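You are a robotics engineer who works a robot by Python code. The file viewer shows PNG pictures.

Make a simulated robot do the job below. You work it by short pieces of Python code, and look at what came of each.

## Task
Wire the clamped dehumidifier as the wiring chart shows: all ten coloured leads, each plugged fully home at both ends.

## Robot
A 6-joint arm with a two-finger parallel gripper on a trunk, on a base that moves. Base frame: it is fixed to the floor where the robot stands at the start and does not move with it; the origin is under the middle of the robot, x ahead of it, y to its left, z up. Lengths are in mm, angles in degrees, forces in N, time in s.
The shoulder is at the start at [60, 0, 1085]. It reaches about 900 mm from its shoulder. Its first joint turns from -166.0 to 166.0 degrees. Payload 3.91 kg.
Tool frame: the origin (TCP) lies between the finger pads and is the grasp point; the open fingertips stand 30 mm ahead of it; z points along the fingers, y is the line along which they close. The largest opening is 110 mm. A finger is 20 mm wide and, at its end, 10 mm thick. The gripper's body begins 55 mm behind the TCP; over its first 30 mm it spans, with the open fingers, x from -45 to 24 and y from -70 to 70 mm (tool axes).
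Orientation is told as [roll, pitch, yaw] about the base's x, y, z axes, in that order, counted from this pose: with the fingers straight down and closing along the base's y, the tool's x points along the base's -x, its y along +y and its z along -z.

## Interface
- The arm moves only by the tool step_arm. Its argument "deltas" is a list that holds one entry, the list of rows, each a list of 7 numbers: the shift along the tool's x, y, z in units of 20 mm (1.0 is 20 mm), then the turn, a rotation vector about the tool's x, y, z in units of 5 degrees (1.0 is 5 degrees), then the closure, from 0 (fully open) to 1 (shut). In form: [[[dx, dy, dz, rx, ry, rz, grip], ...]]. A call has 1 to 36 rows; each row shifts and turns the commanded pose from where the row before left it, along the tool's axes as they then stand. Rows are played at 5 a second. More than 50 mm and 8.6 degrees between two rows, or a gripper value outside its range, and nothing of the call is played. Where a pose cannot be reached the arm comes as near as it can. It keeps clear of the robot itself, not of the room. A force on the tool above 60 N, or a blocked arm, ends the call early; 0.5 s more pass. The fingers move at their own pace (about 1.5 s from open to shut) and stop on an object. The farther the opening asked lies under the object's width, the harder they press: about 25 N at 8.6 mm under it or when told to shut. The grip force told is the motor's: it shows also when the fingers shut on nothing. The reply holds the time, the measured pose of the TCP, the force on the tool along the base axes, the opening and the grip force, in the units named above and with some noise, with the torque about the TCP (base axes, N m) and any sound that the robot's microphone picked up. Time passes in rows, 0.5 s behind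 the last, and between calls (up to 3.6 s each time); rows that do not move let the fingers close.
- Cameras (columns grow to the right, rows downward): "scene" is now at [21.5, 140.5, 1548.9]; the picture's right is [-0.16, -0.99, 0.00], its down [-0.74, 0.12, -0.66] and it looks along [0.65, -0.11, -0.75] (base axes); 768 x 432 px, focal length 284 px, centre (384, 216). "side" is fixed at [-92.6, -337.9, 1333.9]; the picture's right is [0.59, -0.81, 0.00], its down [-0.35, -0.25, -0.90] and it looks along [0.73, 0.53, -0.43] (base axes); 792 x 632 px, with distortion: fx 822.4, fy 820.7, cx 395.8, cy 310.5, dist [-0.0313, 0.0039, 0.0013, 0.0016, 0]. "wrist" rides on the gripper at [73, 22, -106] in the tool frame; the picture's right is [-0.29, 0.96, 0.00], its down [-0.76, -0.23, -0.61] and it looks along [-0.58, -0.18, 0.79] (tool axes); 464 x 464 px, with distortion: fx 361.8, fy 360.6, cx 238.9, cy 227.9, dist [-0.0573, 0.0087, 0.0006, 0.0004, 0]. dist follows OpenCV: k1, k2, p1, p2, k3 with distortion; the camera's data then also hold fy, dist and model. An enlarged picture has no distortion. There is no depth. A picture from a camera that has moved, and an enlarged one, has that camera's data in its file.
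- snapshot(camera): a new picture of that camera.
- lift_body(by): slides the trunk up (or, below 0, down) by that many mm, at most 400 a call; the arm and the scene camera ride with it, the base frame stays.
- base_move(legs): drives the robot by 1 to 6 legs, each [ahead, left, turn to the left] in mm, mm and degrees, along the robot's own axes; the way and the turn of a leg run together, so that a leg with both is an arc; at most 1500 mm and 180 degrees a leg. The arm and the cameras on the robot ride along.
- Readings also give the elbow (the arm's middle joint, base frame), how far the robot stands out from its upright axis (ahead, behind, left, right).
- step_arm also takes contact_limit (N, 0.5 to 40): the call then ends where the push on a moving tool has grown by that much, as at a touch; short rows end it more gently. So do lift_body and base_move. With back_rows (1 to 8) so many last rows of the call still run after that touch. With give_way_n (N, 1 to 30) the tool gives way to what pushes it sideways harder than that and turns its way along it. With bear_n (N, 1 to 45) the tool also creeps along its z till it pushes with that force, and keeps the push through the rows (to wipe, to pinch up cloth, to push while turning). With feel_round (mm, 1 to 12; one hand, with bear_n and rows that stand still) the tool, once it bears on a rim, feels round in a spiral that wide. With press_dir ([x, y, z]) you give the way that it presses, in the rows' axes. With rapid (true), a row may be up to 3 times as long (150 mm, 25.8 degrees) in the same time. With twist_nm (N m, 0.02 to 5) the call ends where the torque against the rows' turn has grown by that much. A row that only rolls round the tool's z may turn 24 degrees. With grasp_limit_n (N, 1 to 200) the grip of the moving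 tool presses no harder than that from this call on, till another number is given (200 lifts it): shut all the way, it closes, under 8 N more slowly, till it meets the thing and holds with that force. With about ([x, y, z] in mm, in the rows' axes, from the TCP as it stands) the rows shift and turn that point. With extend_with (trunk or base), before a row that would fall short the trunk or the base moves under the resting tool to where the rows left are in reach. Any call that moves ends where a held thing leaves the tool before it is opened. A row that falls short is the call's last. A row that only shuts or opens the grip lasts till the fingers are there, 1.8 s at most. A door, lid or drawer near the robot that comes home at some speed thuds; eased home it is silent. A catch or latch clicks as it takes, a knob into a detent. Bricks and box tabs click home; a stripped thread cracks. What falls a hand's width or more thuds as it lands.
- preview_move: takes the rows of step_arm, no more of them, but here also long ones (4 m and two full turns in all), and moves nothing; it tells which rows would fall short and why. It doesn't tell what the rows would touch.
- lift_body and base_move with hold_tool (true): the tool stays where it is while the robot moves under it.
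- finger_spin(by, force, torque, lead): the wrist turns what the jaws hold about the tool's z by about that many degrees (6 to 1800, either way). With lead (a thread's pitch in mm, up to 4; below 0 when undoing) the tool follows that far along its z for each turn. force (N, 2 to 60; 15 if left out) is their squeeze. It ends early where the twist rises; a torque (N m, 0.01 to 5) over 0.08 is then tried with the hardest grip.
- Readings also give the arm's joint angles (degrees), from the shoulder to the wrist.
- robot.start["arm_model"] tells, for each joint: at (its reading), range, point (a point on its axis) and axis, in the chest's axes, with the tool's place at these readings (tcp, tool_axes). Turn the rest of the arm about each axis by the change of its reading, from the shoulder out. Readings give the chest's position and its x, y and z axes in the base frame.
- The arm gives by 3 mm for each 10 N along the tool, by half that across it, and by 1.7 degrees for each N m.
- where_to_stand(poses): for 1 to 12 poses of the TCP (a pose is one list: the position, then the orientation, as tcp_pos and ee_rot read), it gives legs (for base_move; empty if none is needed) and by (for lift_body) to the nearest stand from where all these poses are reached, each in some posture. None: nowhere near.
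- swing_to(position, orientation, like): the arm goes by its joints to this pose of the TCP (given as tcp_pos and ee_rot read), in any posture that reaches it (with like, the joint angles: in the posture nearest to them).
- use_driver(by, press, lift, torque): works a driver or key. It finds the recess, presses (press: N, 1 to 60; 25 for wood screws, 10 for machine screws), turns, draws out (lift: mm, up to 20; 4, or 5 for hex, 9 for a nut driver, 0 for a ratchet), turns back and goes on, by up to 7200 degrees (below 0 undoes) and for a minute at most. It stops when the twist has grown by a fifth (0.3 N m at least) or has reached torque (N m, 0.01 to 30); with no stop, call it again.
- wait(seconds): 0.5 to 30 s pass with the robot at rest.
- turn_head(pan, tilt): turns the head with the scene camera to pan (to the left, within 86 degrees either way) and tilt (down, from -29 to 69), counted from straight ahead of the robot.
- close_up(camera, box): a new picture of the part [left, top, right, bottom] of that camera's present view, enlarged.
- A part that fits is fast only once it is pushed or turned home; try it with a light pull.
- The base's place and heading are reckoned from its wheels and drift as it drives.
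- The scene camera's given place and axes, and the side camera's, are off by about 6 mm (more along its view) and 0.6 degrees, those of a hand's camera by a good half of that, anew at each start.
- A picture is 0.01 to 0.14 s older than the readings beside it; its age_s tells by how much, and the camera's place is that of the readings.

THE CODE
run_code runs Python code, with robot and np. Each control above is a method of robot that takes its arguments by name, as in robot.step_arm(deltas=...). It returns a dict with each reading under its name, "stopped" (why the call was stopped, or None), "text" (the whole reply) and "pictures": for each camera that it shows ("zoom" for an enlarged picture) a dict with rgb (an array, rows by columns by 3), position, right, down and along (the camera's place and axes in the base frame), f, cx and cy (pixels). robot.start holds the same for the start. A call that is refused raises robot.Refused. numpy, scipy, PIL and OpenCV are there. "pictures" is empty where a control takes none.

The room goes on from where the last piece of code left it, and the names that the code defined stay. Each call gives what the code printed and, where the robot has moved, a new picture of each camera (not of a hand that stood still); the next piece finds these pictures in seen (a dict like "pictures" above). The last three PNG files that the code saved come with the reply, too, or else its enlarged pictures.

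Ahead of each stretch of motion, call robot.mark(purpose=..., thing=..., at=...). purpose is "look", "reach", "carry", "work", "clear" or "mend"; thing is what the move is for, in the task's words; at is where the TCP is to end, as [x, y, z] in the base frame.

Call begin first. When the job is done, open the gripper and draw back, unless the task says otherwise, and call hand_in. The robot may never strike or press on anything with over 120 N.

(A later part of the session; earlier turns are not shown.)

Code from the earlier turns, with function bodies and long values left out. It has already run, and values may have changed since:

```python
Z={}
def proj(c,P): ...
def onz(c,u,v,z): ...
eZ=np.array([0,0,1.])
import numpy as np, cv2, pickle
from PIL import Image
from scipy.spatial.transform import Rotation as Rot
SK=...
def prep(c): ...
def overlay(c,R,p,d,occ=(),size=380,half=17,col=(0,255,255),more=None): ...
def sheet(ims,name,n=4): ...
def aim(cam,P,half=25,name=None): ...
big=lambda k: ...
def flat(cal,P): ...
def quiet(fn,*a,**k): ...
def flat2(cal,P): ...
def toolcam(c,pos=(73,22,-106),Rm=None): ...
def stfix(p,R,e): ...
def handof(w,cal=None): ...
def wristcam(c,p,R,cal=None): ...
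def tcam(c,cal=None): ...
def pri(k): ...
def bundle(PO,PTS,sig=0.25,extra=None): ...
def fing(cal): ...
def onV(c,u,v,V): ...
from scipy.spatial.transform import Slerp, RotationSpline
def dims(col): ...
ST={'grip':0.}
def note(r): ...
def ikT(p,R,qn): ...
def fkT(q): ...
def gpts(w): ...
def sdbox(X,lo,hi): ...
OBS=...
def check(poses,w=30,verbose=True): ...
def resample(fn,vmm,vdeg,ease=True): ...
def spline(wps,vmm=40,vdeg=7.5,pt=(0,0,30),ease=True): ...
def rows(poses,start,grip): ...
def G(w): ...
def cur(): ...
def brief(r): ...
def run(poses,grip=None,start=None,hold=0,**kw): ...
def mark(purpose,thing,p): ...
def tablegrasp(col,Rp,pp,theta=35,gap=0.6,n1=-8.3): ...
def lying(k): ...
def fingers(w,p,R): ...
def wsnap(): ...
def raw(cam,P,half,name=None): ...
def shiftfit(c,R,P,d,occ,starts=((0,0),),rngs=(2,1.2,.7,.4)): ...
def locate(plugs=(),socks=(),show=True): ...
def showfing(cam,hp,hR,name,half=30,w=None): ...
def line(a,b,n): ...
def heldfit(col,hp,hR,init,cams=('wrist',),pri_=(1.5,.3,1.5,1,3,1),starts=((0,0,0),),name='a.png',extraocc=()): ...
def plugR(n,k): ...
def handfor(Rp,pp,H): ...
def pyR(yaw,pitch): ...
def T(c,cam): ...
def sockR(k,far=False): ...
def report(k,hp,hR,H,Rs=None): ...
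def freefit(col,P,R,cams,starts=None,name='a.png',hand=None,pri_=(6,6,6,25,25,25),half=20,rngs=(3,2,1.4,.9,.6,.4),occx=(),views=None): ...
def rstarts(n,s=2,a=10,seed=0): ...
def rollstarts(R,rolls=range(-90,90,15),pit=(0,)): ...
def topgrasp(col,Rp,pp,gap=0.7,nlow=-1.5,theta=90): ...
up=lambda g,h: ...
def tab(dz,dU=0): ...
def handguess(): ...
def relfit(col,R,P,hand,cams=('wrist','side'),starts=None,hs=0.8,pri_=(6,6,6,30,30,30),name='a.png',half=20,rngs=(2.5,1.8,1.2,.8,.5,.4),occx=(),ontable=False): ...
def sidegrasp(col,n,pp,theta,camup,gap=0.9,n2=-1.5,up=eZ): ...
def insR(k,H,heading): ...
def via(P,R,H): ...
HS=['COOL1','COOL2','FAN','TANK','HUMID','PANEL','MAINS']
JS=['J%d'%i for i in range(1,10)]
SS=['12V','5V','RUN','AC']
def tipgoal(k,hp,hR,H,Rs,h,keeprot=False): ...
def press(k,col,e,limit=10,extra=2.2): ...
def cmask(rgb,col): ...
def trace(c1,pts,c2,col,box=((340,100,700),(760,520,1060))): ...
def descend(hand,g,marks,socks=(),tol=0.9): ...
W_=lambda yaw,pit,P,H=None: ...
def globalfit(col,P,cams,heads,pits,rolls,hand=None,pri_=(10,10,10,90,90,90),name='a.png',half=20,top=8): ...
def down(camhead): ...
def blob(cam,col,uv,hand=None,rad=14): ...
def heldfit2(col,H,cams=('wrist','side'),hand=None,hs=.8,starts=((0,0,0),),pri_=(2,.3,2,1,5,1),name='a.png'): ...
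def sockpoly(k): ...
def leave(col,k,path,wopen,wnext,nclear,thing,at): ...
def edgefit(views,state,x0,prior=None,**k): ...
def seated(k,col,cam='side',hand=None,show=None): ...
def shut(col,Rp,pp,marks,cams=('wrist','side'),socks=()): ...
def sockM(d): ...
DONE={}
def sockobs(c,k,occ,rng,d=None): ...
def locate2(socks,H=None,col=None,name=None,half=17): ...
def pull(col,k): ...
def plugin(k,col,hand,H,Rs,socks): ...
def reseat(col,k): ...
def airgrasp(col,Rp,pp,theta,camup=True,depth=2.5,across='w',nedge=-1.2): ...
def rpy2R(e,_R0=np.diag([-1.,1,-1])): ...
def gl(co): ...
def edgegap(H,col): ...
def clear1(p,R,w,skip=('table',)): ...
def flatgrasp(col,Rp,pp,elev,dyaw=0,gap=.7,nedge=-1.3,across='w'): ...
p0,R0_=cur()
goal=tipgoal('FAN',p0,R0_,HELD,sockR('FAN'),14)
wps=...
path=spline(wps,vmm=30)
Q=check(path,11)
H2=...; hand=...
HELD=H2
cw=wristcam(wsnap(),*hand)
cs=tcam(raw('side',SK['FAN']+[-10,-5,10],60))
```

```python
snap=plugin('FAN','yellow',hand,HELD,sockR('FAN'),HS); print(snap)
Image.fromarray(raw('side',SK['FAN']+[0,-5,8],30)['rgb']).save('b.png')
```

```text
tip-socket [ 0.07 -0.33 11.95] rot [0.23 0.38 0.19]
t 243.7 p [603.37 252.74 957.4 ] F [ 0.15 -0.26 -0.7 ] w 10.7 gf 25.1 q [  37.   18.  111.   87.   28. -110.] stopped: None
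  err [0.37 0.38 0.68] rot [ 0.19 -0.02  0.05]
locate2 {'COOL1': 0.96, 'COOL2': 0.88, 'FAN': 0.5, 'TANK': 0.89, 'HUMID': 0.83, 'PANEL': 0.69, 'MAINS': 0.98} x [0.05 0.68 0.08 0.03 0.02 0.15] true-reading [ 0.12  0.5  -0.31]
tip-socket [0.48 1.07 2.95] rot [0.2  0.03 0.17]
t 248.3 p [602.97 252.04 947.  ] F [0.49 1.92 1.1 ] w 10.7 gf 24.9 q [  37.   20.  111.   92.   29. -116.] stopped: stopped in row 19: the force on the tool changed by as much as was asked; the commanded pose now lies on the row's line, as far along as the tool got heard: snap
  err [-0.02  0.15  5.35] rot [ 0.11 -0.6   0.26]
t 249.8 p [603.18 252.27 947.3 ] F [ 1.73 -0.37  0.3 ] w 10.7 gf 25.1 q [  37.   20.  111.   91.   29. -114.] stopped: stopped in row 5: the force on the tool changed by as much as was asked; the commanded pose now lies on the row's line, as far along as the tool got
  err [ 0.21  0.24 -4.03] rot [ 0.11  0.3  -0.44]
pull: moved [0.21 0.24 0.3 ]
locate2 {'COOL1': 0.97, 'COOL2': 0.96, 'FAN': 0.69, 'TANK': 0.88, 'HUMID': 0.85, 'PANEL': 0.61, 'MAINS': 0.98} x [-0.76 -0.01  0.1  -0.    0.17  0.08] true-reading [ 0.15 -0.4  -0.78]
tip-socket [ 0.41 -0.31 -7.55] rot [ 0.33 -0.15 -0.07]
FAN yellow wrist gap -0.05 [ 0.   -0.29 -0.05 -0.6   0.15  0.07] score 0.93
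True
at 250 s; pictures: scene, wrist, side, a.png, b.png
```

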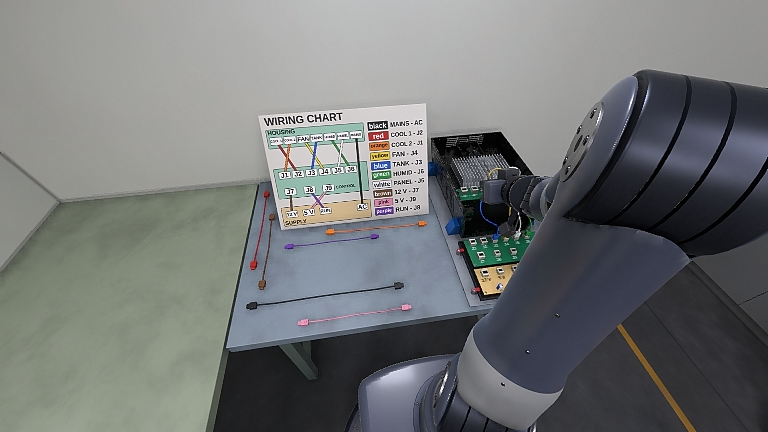

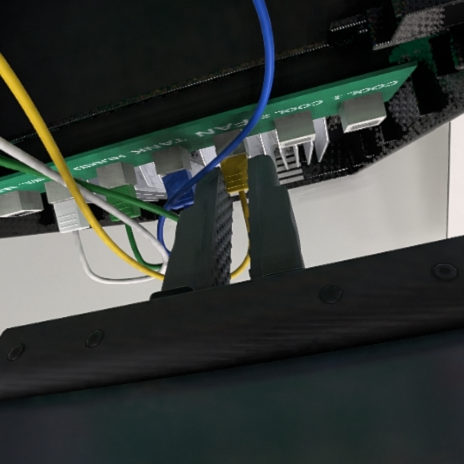

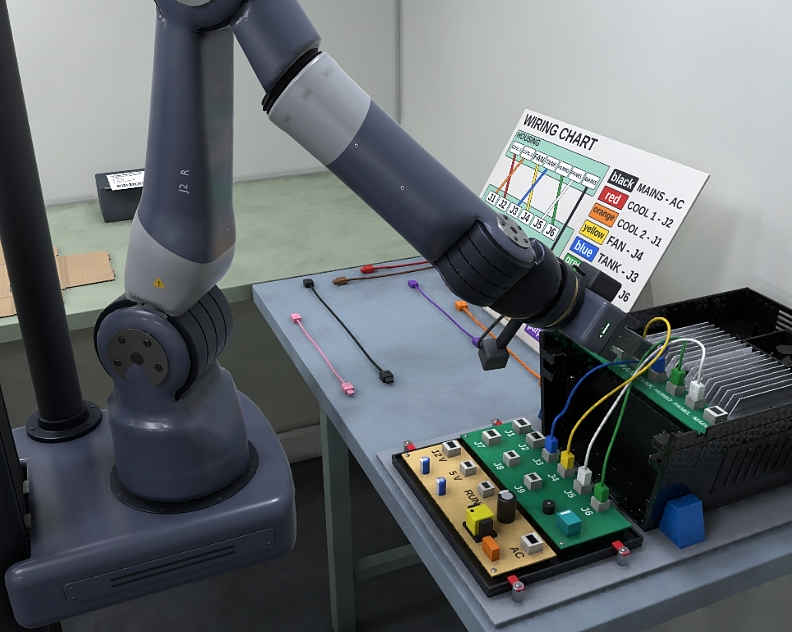

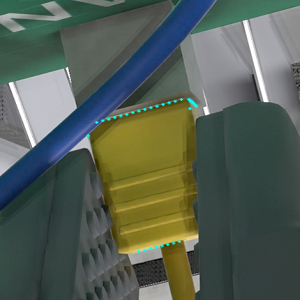

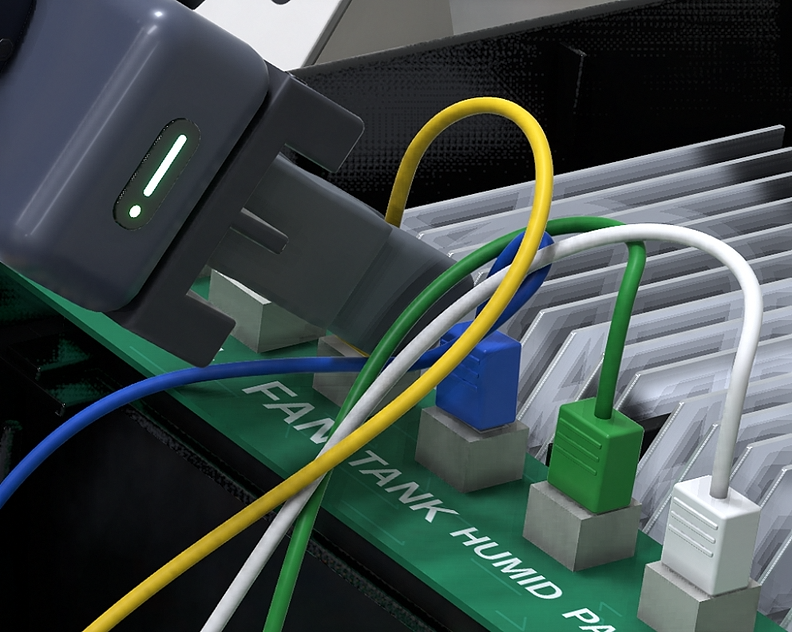

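```python
hand=locate2(HS,HELD,'yellow')
ims=[]
for k in ('TANK','HUMID','PANEL'):
    ims.append(seated(k,DONE[k],'wrist',hand)); ims.append(seated(k,DONE[k],'side'))
sheet(ims,'a.png',6)
ims=[]
for k in ('FAN','TANK','HUMID','PANEL'):
    c=raw('wrist',SK[k]+[0,0,2],12); ims.append((255*(c['rgb']/255.)**.6).astype(np.uint8))
sheet(ims,'b.png',4)
```

```text
locate2 {'COOL1': 0.97, 'COOL2': 0.96, 'FAN': 0.69, 'TANK': 0.88, 'HUMID': 0.85, 'PANEL': 0.62, 'MAINS': 0.98} x [-0.76 -0.01  0.09 -0.    0.17  0.08] true-reading [ 0.15 -0.4  -0.78]
TANK blue wrist gap 0.63 [ 0.02  0.42  0.63 -5.85 -3.57 -1.84] score 0.82
TANK blue side gap 0.48 [-0.05  0.16  0.48 -5.45  0.33 -2.2 ] score 0.68
HUMID green wrist gap 0.16 [-0.04 -0.24  0.16 -0.6  -0.57 -1.09] score 0.68
HUMID green side gap -0.19 [ 0.08 -0.08 -0.19  0.19  3.22  1.43] score 0.81
PANEL white wrist gap -0.12 [-0.02  0.07 -0.12 -0.99 -1.47 -0.09] score 0.65
PANEL white side gap -0.06 [ 0.1  -0.06 -0.06  1.21 -1.7   1.23] score 0.86
at 250 s; pictures: a.png, b.png
```

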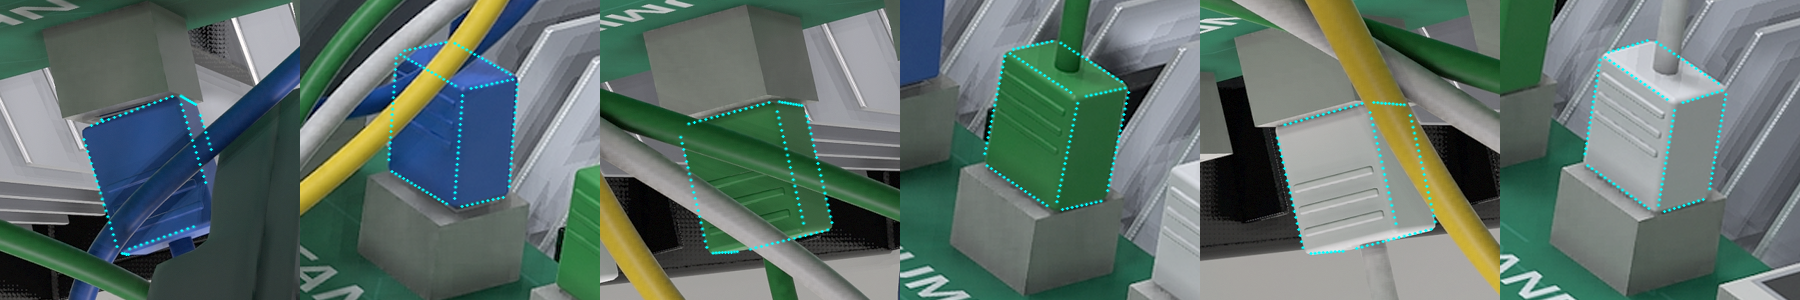

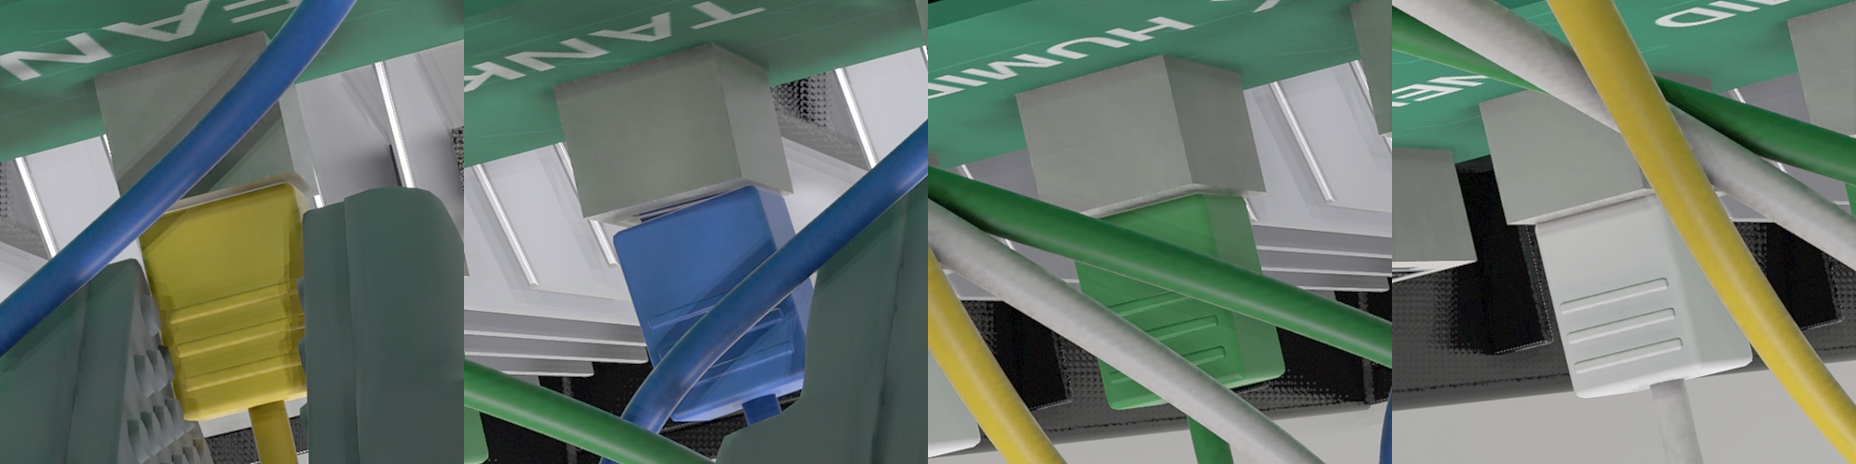

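```python
hp,hR=hand
Rt=sockR('TANK')@HELD[0].T
cp=SK['TANK']+[0,4.6,15.3]-hR@np.array([9.6,0,29.6])   # TCP when the fingertip's lowest edge meets the plug's back
print(cp,hp)
mark('clear','yellow plug in FAN',hp-22*hR[:,2]+[0,0,12])
a=(hp-20*hR[:,2]+[0,0,10],hR)
r=run([(hp,hR)]*3+line((hp,hR),a,2),[1]+[G(16)]*4,start=(hp,hR))
mark('mend','blue plug in TANK, not flush',cp)
b=(np.array([cp[0]-15,cp[1]+3,cp[2]+12]),hR); c=(cp+[0,0,4.5],hR)
r=run(spline([a,b,(cp+[-5,0,7],hR),c],vmm=10),G(10),start=a,contact_limit=4)
hand=locate2(HS,name=None); print(hand[0]-cp)
Image.fromarray(raw('side',SK['TANK']+[0,0,14],30)['rgb']).save('b.png')
c=raw('wrist',SK['TANK']+[0,0,12],25); Image.fromarray((255*(c['rgb']/255.)**.6).astype(np.uint8)).save('a.png')
```

```text
[606.62 228.84 959.2 ] [603.33 251.87 946.52]
t 251.1 p [584.48 251.09 968.6 ] F [0.31 0.07 0.3 ] w 15.9 gf 0.0 q [  39.   15.  112.   84.   30. -107.] stopped: None
  err [-2.45 -1.41  0.66] rot [ 0.09 -0.17 -0.05]
t 253.2 p [606.94 228.82 965.6 ] F [-0.81 -0.01  0.9 ] w 9.9 gf 0.0 q [  40.   20.  107.   82.   31. -106.] stopped: None
  err [ 0.32 -0.02  1.9 ] rot [ 0.09 -0.17 -0.05]
locate2 {'COOL1': 0.96, 'COOL2': 0.92, 'FAN': 0.8, 'TANK': 0.86, 'HUMID': 0.42, 'PANEL': 0.92, 'MAINS': 0.99} x [-1.25  0.28 -0.62  0.06  0.08  0.11] true-reading [-1.21 -0.26 -1.22]
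[-0.9  -0.28  5.18]
at 253 s; pictures: scene, wrist, side, b.png, a.png
```

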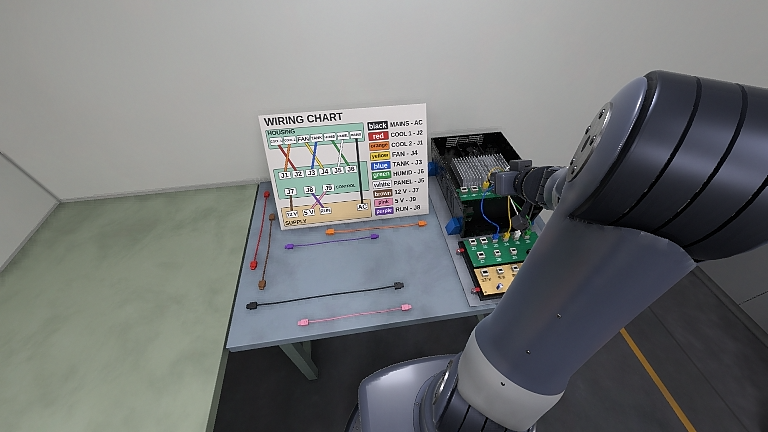

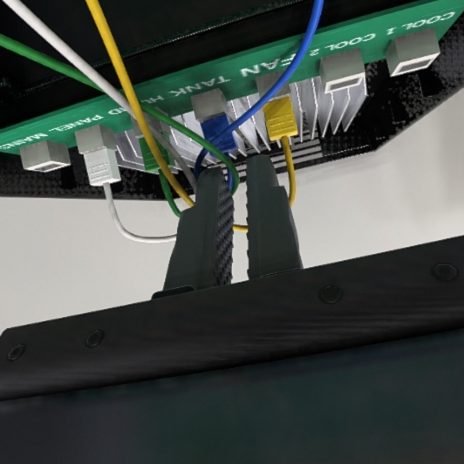

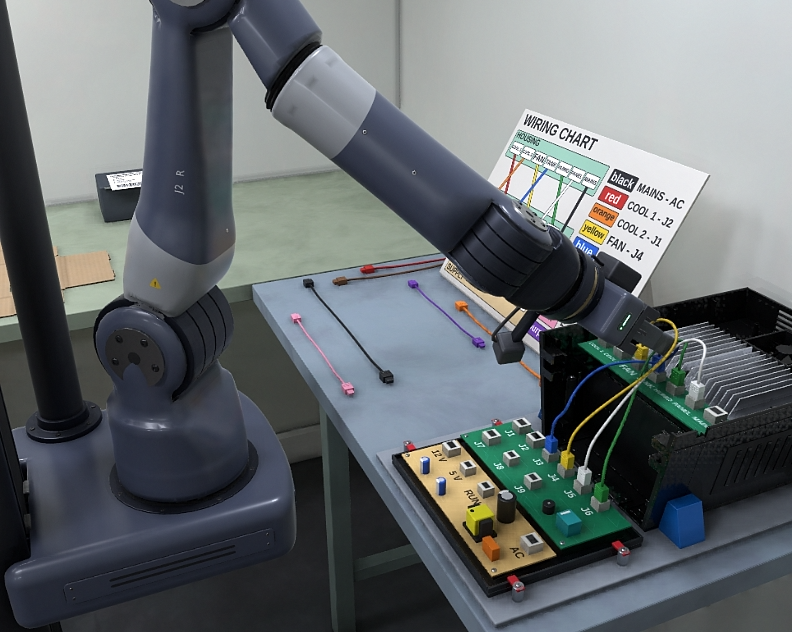

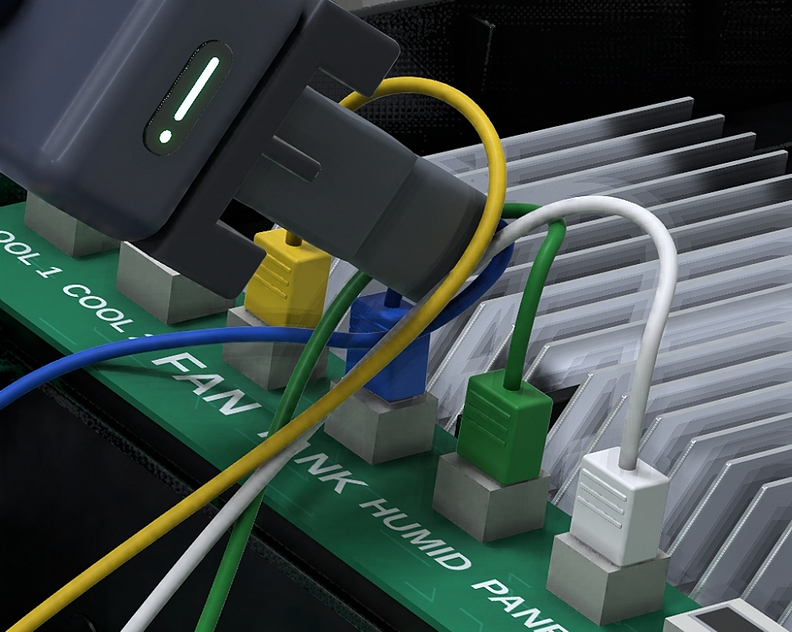

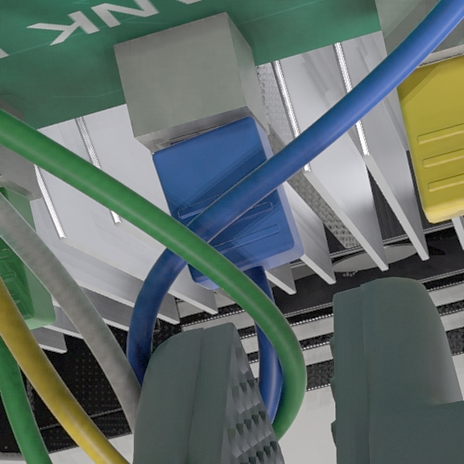

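```python
hp,hR=hand
mark('mend','press the blue plug flush in TANK',cp)
a=(cp+[0,0.2,1.],hR); b=(cp+[0,-3.2,-6.],hR)
r=run(line((hp,hR),a,3)+line(a,b,9),start=(hp,hR),contact_limit=11)
hand=locate2(HS); print(hand[0]-cp)
ims=[seated('TANK','blue','wrist',hand),seated('TANK','blue','side')]; sheet(ims,'b.png',2)
c=raw('wrist',SK['TANK']+[0,0,8],18); Image.fromarray((255*(c['rgb']/255.)**.6).astype(np.uint8)).save('a.png')
```

```text
t 256.3 p [607.83 227.72 959.5 ] F [ 0.17 -0.48  3.6 ] w 10.0 gf 0.3 q [  40.   20.  107.   84.   31. -109.] stopped: stopped in row 12: the force on the tool changed by as much as was asked; the commanded pose now lies on the row's line, as far along as the tool got
  err [1.2  2.08 6.3 ] rot [-0.29 -0.24 -0.03]
locate2 {'COOL1': 0.96, 'COOL2': 0.94, 'FAN': 0.84, 'TANK': 0.9, 'HUMID': 0.54, 'PANEL': 0.92, 'MAINS': 0.99} x [-0.84 -0.14 -0.31  0.02  0.05  0.08] true-reading [-0.79 -0.92 -0.73]
[ 0.41 -2.04 -0.43]
TANK blue wrist gap -0.07 [ 0.02  0.07 -0.07  0.09 -1.75  2.65] score 0.72
TANK blue side gap -0.32 [ 0.17 -0.07 -0.32 -0.97  0.54 -0.11] score 0.49
at 256 s; pictures: scene, wrist, side, b.png, a.png
```

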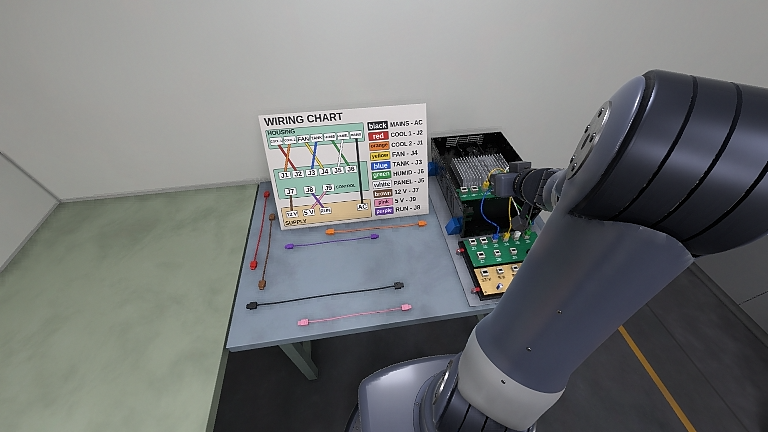

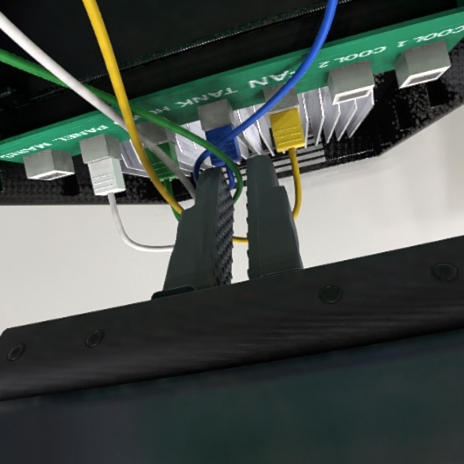

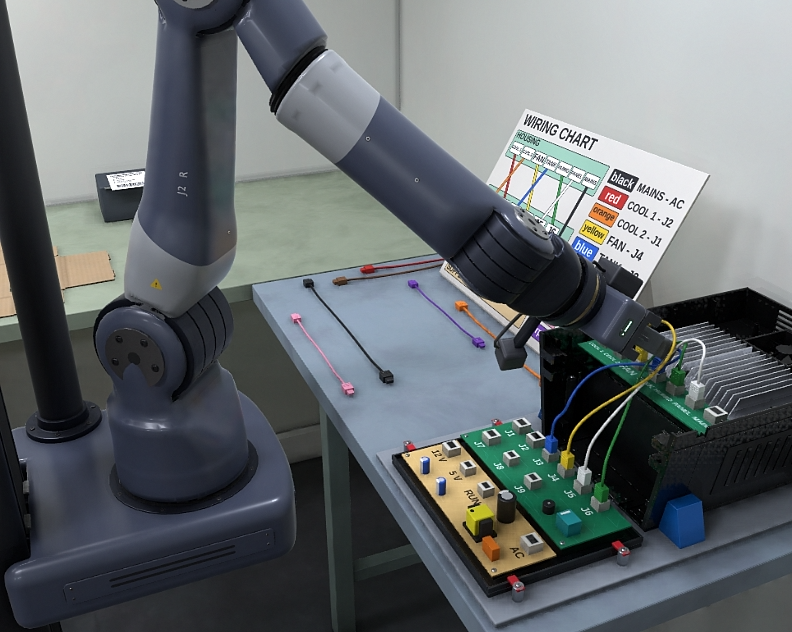

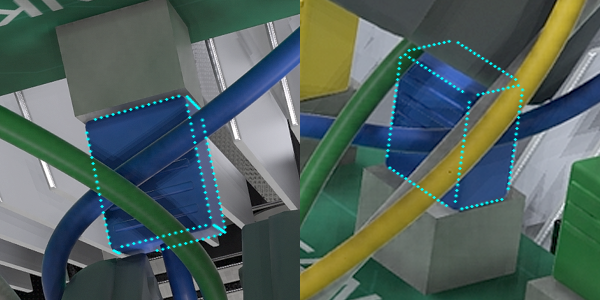

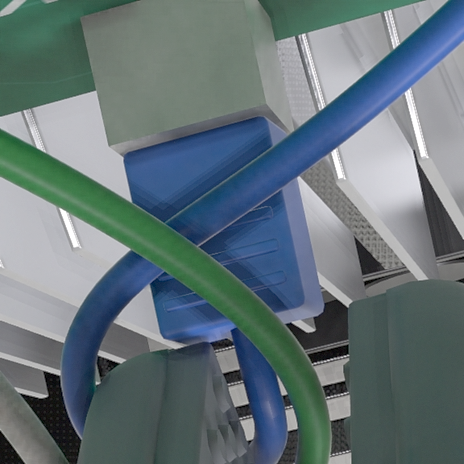

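```python
c=tcam(raw('side',np.array([430,170,835.]),60)); Z['acside']=c; Image.fromarray(c['rgb']).save('a.png')
print([k for k in Z if 'cam' in Z[k] and Z[k]['cam']=='scene'])
```

```text
['c_l1', 'c_b', 'c_b2', 'c_l2', 'c_base', 'c_hs', 'c1_l', 'c1_b', 'c1_r', 'c2_b', 'c2_h', 'p_c_redB', 'p_c_redA', 'p_c_brownB', 'p_c_brownA', 'p_c_orangeB', 'p_c_orangeA', 'p_c_purpleB', 'p_c_purpleA', 'p_c_greenB', 'p_c_greenA', 'p_c_blueB', 'p_c_blueA', 'p_c_whiteB', 'p_c_whiteA', 'p_c_blackB', 'p_c_blackA', 'p_c_yellowB', 'p_c_yellowA', 'p_c_pinkB', 'p_c_pinkA', 't2', 'wallscene']
at 256 s; pictures: a.png
```

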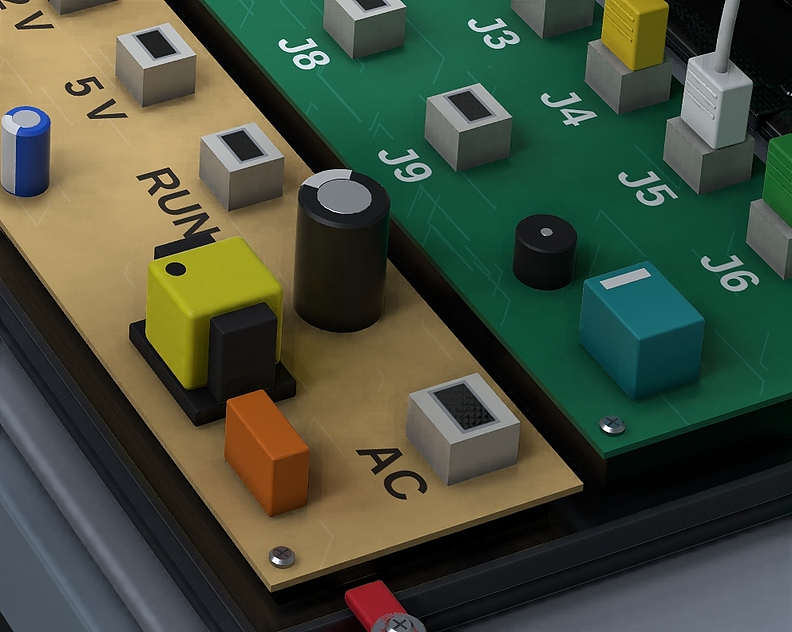

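```python
c=Z['acside']
def height(c,P,u,v):
    zs=np.arange(0,60,.2); X=P+zs[:,None]*eZ; d=np.linalg.norm(proj(c,X)-[u,v],axis=1); return X[d.argmin()],d.min()
for n,b,t in (('cap',(339,303),(343,197)),('trafo FR',(197,427),None),('trafo FL',(130,332),None),('trafo BR',(296,395),None),('orange FR',(272,517),(272,447)),('orange BR',(307,497),None),('orange FL',(225,457),None),('bluecap',(25,182),(25,118))):
    P=onz(c,*b,821); print(n,P,height(c,P,*t) if t else '')
print(height(c,onz(c,190,400,821),193,318))
for n,b,t in (('buzz',(544,270),(546,232)),('relay FR',(635,400),(638,327)),('relay BR',(702,375),None),('relay FL',(580,340),None)):
    P=onz(c,*b,827); print(n,P,height(c,P,*t) if t else '')
c=tcam(raw('side',np.array([430,290,825.]),60)); Z['s12']=c; Image.fromarray(c['rgb']).save('a.png')
```

```text
cap [431.66 191.9  821.  ] (array([431.66, 191.9 , 846.8 ]), np.float64(2.564802093962328))
trafo FR [388.55 172.51 821.  ] 
trafo FL [390.15 201.76 821.  ] 
trafo BR [410.13 172.32 821.  ] 
orange FR [389.05 145.58 821.  ] (array([389.05, 145.58, 837.4 ]), np.float64(3.799670597184899))
orange BR [397.59 147.39 821.  ] 
orange FL [389.23 163.12 821.  ] 
bluecap [393.05 252.01 821.  ] (array([393.05, 252.01, 837.2 ]), np.float64(1.223292498417444))
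(array([391.08, 179.66, 840.8 ]), np.float64(0.6017354817094029))
buzz [469.35 177.19 827.  ] (array([469.35, 177.19, 836.2 ]), np.float64(1.4349058685159393))
relay FR [463.42 138.19 827.  ] (array([463.42, 138.19, 844.2 ]), np.float64(4.515741876041098))
relay BR [479.04 138.63 827.  ] 
relay FL [463.83 156.81 827.  ]
at 256 s; pictures: a.png
```

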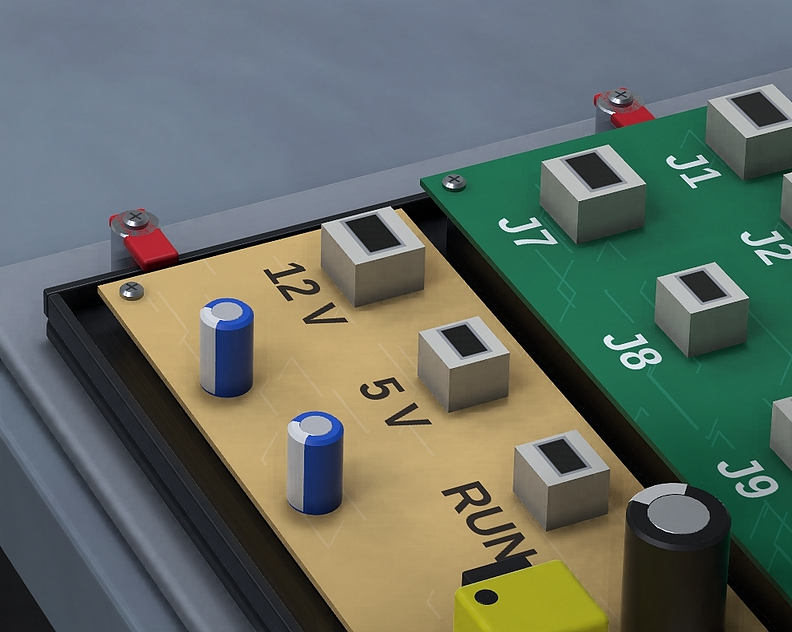

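```python
BOXES=[((423.5,184,799),(440,200,847)),((388,172,799),(411,202,841)),((389,145,799),(398,163,837.5)),((389,248,799),(397,256,837.3)),((390,284,799),(398,292,837.3)),((464,172,799),(475,183,836.5)),((463,138,799),(480,157,844.5))]
OBS['caps']=lambda X:np.min([sdbox(X,*b) for b in BOXES],axis=0)
OBS['boards']=lambda X:np.minimum(sdbox(X,(378,118,799),(452,335,821)),sdbox(X,(452,118,799),(535,335,827)))
OBS['clamps']=lambda X:np.minimum(sdbox(X,(389,330,799),(405,354,826)),sdbox(X,(499,328,799),(515,351,826)))
OBS['socks']=lambda X:np.min([sdbox(X,SK[k]-[7.5,7.5,10],SK[k]+[7.5,7.5,14.5 if k in DONE else 0]) for k in SK],axis=0)
p0,R0_=cur()
Rp,pp=lying('blackA'); gp,gR,nk,(HR,_)=flatgrasp('black',Rp,pp,35,gap=.6,nedge=-1.5); print(nk)
pre=(gp+[0,0,15]-4*gR[:,2],gR)
a=(p0-28*R0_[:,2]+[0,0,8],R0_)
S=Slerp([0,1],Rot.from_matrix([R0_,gR]))
path=line((p0,R0_),a,3)+spline([a,(a[0]+[-30,12,18],R0_),(np.array([500,370,985.]),S(.45).as_matrix()),(pre[0]+[4,-22,55],S(.92).as_matrix()),pre],vmm=38)
Q=check(path,22)
if Q is not None:
    mark('clear','blue plug in TANK',path[4][0])
    r=run(path[:5],G(12))
    mark('reach','black lead, near plug',gp)
    r=run(path[5:],G(22),start=path[4],hold=1)
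    Rn,Pn,hp,hR=relfit('black',Rp,pp,handguess(),cams=('wrist','side'),pri_=(.5,.5,.1,.3,.3,1),hs=1.5,starts=[np.zeros(6)],rngs=(2.5,1.5,1.,.6,.4))
    print(hp-ST['p'],Pn-pp); showfing('side',hp,hR,'b.png')
```

```text
(np.float64(-9.517376312501161), np.float64(-3.8999999999999773))
25 rows; q end [-43.  40. 106. -37.  81. -25.] margin 33 max dq [ 6.  7.  4. 13.  5.  9.] J6 [31. 82.] {'table': (17.9, 'tip', 24), 'housing': (32.8, 'tip', 0), 'socks': (8.2, 'tip', 0)}
t 257.8 p [ 554.34  239.77 1000.  ] F [-0.44  0.55 -0.4 ] w 11.8 gf 0.0 q [ 44.   9. 112.  72.  36. -98.] stopped: None
  err [-1.38 -0.19 -1.28] rot [-0.08  0.42 -0.07]
t 262.7 p [449.97 540.41 843.2 ] F [-0.23 -0.6  -0.2 ] w 21.6 gf 0.1 q [-43.  39. 106. -37.  81. -25.] stopped: None
  err [-0.86  0.79  1.01] rot [0.21 0.22 0.15]
plug [449.89 507.96 803.36] ypr [-91.56   0.37   0.33] hand shift [-0.83  0.98  1.16] score [0.8  0.82] []
[-0.62  0.76  0.31] [-0.01 -0.04 -0.04]
at 263 s; pictures: scene, wrist, side, a.png, b.png
```

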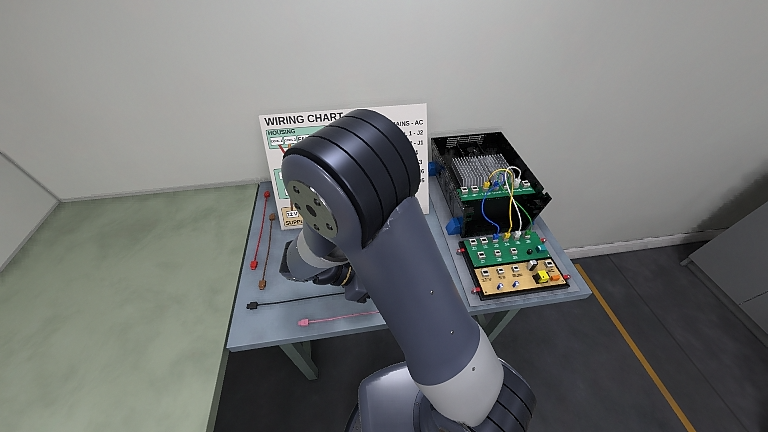

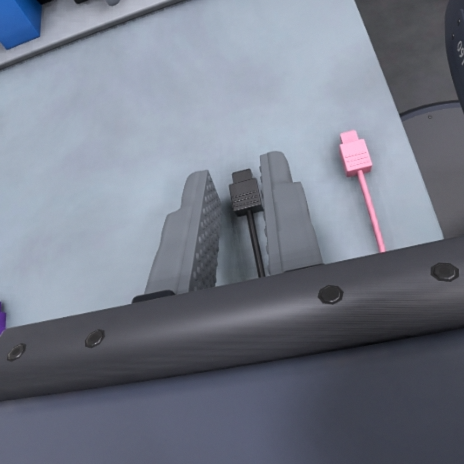

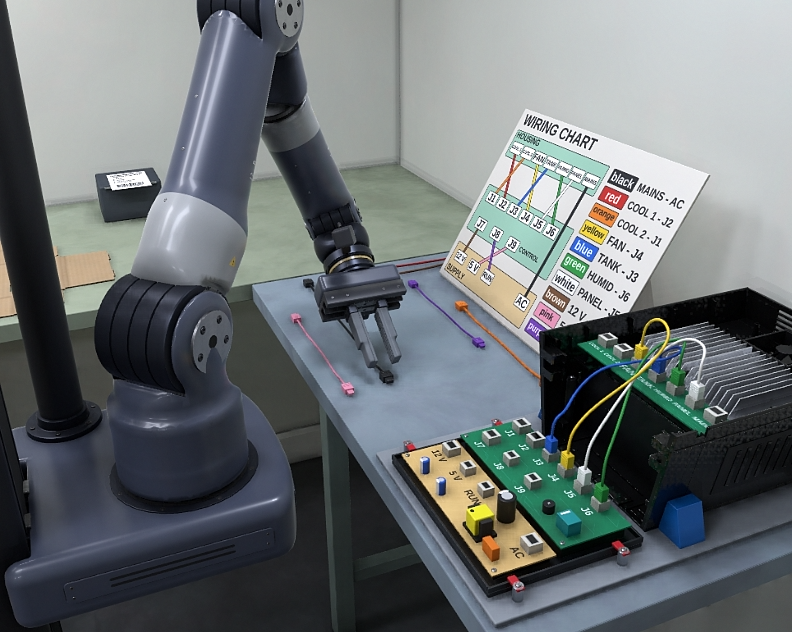

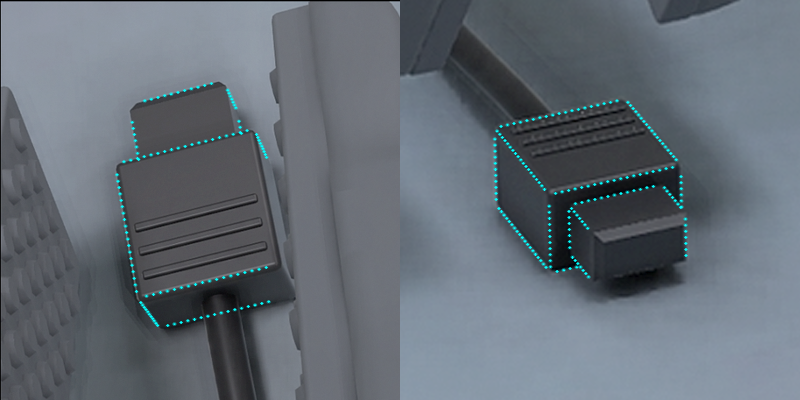

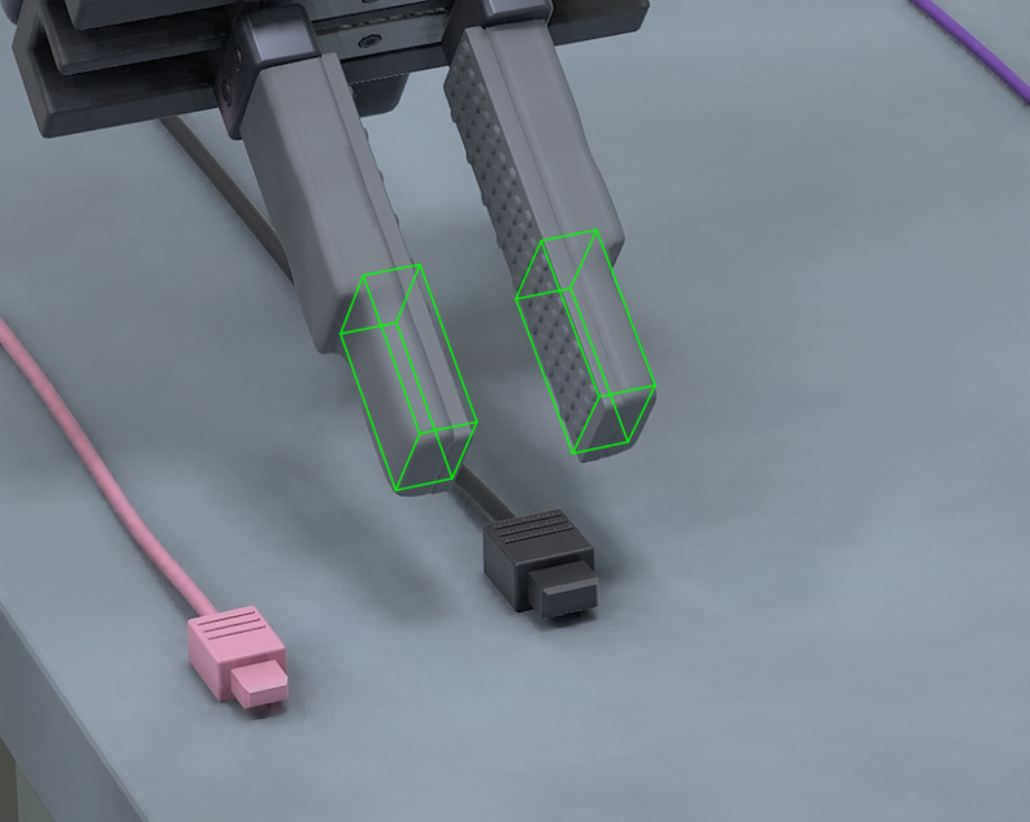

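```python
hand=locate(['blackA','pinkA'],show=False); print(hand[0]-hp)
hp,hR,e=descend(hand,(gp,gR),['blackA','pinkA'])
showfing('side',hp,hR,'b.png',half=20)
```

```text
used ['blackA', 'pinkA'] res 0.01272898417508802 true-reading [-0.39  0.2  -0.98] [-0.21  0.05  0.06]
[ 0.22 -0.56 -1.29]
t 264.5 p [450.66 535.71 826.3 ] F [ 0.1  -0.76  0.1 ] w 21.6 gf 0.0 q [-42.  42. 107. -38.  78. -23.] stopped: None
  err [-0.07 -0.64  1.7 ] rot [ 0.11  0.23 -0.05]
used ['blackA', 'pinkA'] res 0.055047705356974216 true-reading [ 0.57  0.04 -1.22] [-0.1   0.09  0.17]
off [ 0.5  -0.6   0.18] in tool [ 0.49 -0.51  0.38]
at 265 s; pictures: scene, wrist, side, b.png
```

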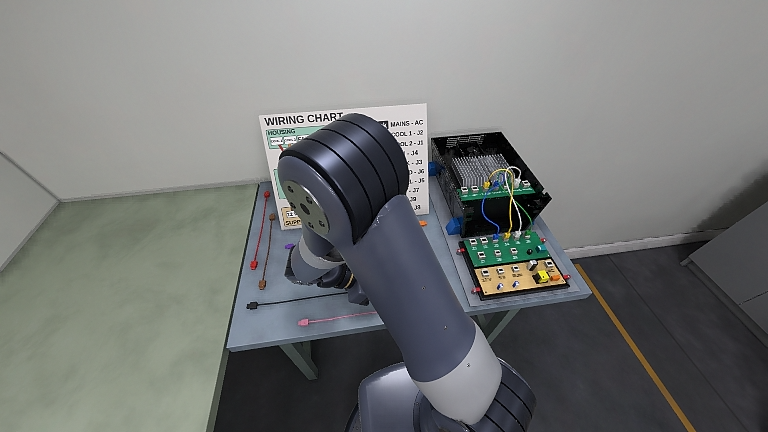

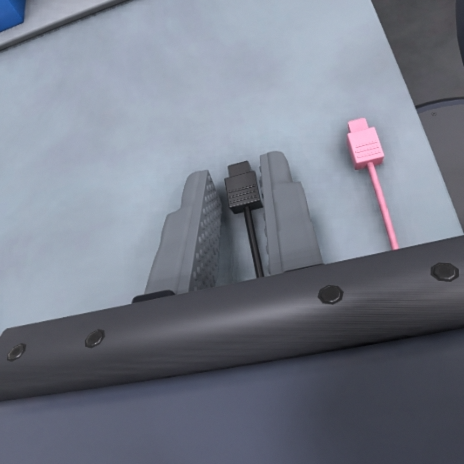

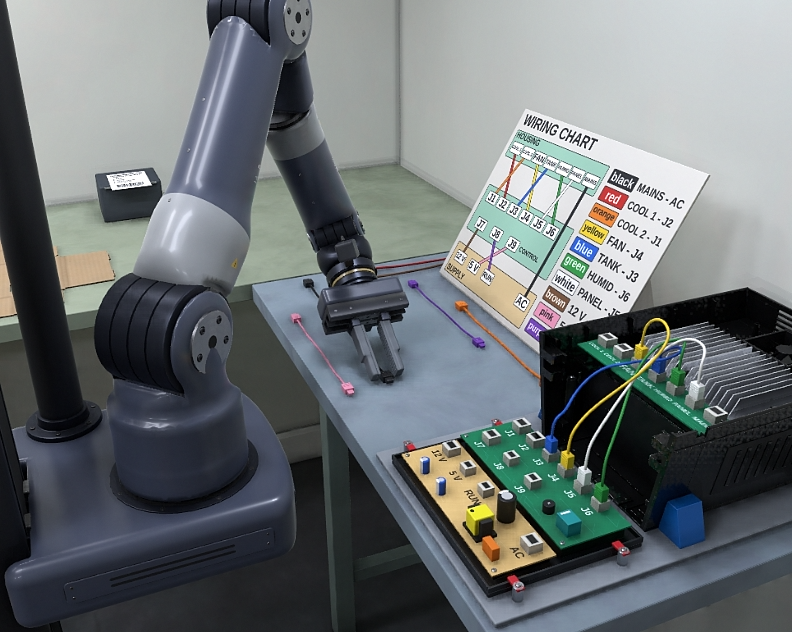

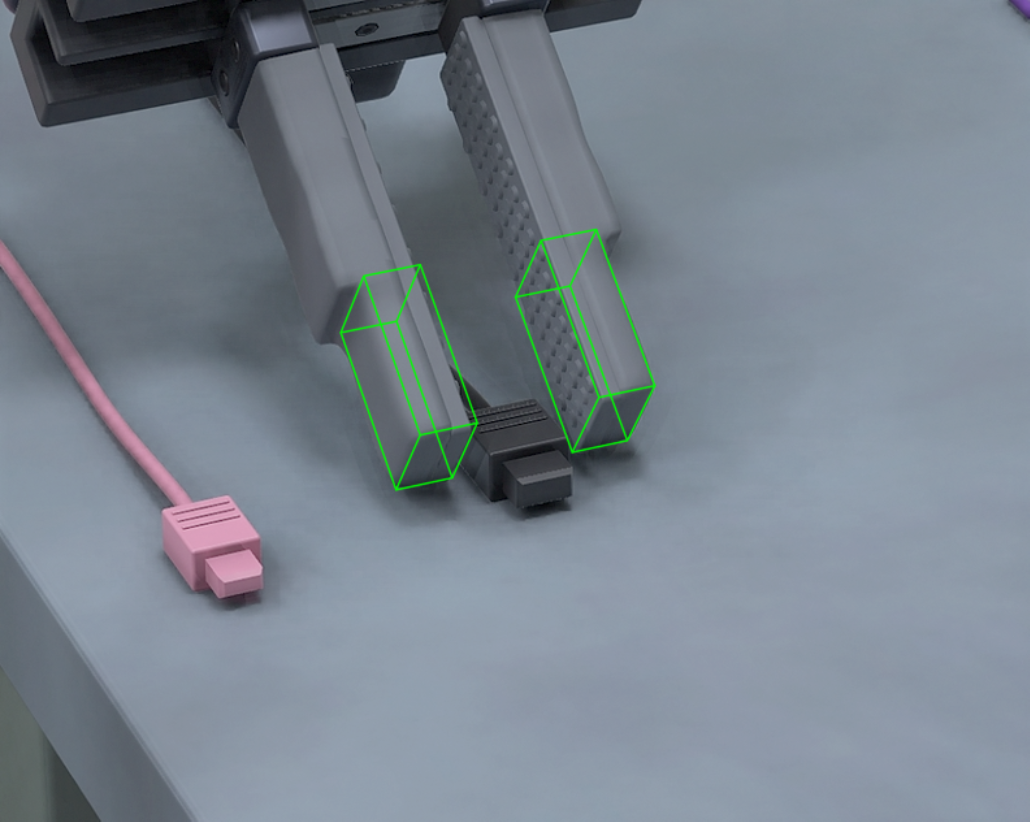

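```python
HELD=shut('black',Rp,pp,['pinkA']); edgegap(HELD,'black')
p0,R0_=cur()
goal=tipgoal('AC',p0,R0_,HELD,sockR('AC'),15)
wps=[(p0,R0_),W_(-91.5,8,[450,498,822]),W_(-92,36,[450,410,852]),W_(-112,66,[448,290,866]),W_(-150,84,[440,200,868]),W_(-178,90,[431,153,864]),goal]
path=spline(wps,vmm=32)
Q=check(path,14)
```

```text
t 265.9 p [449.2  535.42 826.  ] F [ 0.72 -0.04  0.4 ] w 13.5 gf 25.4 q [-42.  42. 107. -38.  78. -23.] stopped: None
  err [-1.46 -0.28 -0.3 ] rot [0.  0.  0.2]
used ['pinkA'] res 0.008649339567266823 true-reading [ 1.45  0.66 -0.53] [-0.11 -0.01 -0.03]
expected [-1.97  0.   35.66]
held [-1.83 -0.05 35.73] theta 34.4 x [ 0.13  0.05  0.08 -0.01  0.61 -0.12 -0.17  0.06 -0.04] score [0.82 0.8 ] []
finger end stands 1.8 behind the plug face
22 rows; q end [  68.   22.  112.   49.   44. -104.] margin 33 max dq [11.  7.  4.  8.  6. 14.] J6 [44. 77.] {'table': (8.9, 'tip', 0), 'boards': (30.4, 'tip', 21), 'caps': (14.8, 'tip', 21), 'socks': (21.0, 'tip', 21)}
at 266 s; pictures: scene, wrist, side, a.png
```

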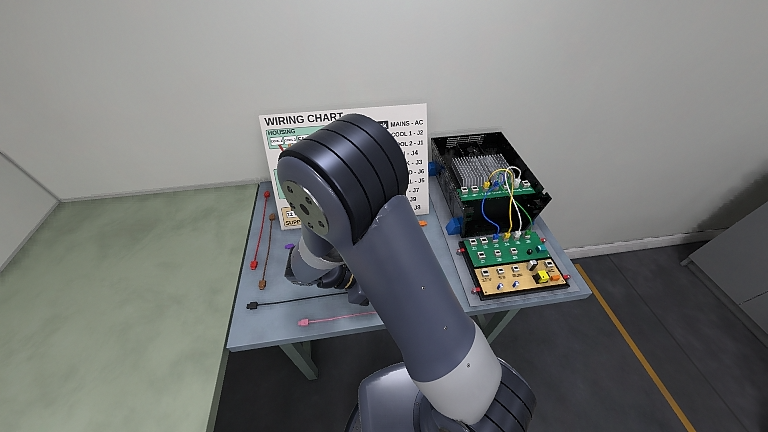

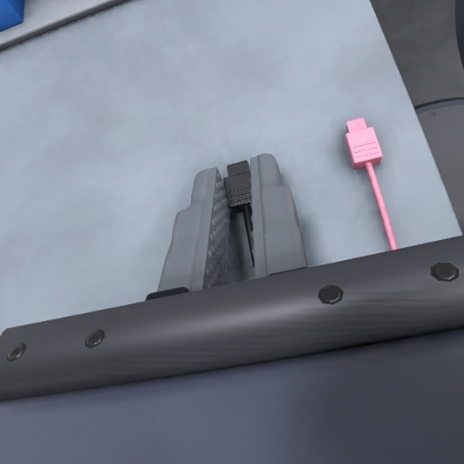

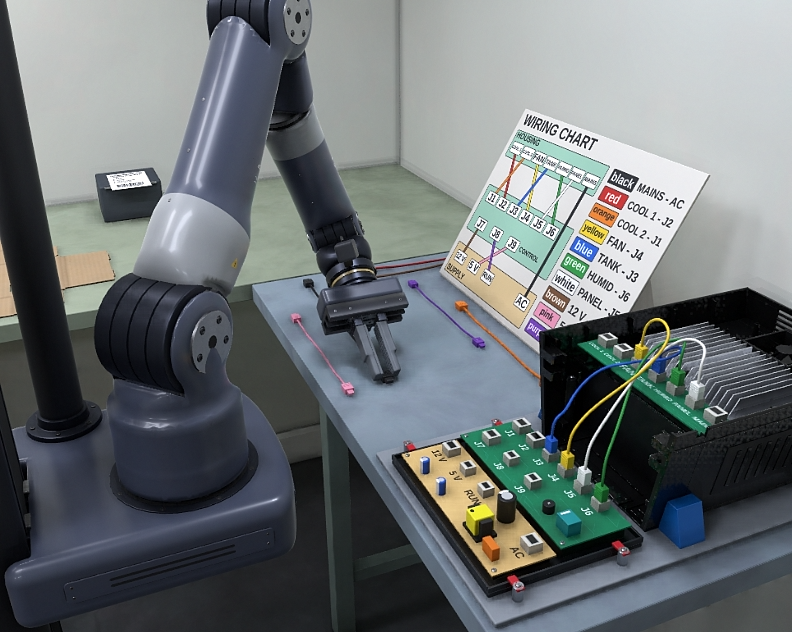

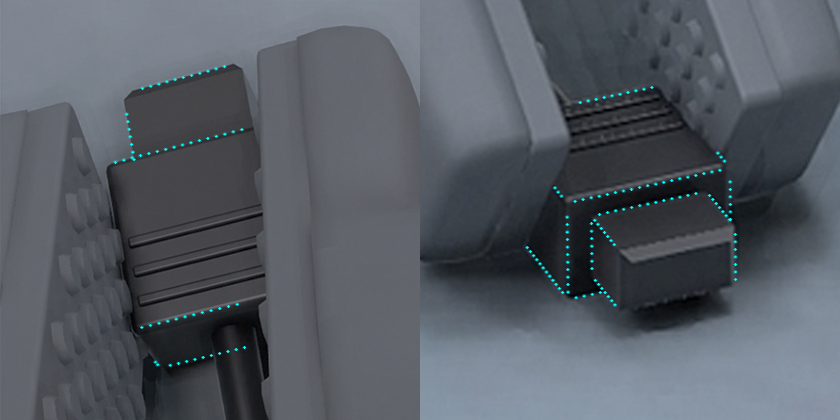

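```python
mark('carry','black plug to AC',goal[0])
r=run(path,1.0,hold=1)
ALLB=SS+JS
hand=locate2(ALLB,HELD,'black',name='b.png')
H2=heldfit2('black',HELD,hand=hand,hs=.3,pri_=(.7,.3,.7,1,2,1))
report('AC',*hand,H2)
```

```text
t 271.5 p [408.15 147.51 880.9 ] F [ 0.05  0.5  -0.4 ] w 13.5 gf 24.8 q [  68.   22.  112.   50.   44. -104.] stopped: None
  err [-0.58  0.32 -0.97] rot [-0.02 -0.12 -0.09]
locate2 {'RUN': 0.86, 'AC': 0.79, 'J3': 0.98, 'J4': 0.98, 'J5': 0.96, 'J8': 0.98, 'J9': 0.94} x [-0.28  0.28 -0.71 -0.08 -0.09 -0.13] true-reading [-0.16 -0.45 -0.24]
held [-1.41  0.14 34.93] theta 34.7 x [-0.42 -0.19  0.8  -0.42 -0.29  0.6   0.28 -0.13 -0.  ] score [0.91 0.88] []
tip-socket [-1.47 -0.19 14.27] rot [-0.77  0.13  0.18]
at 271 s; pictures: scene, wrist, side, b.png, a.png
```

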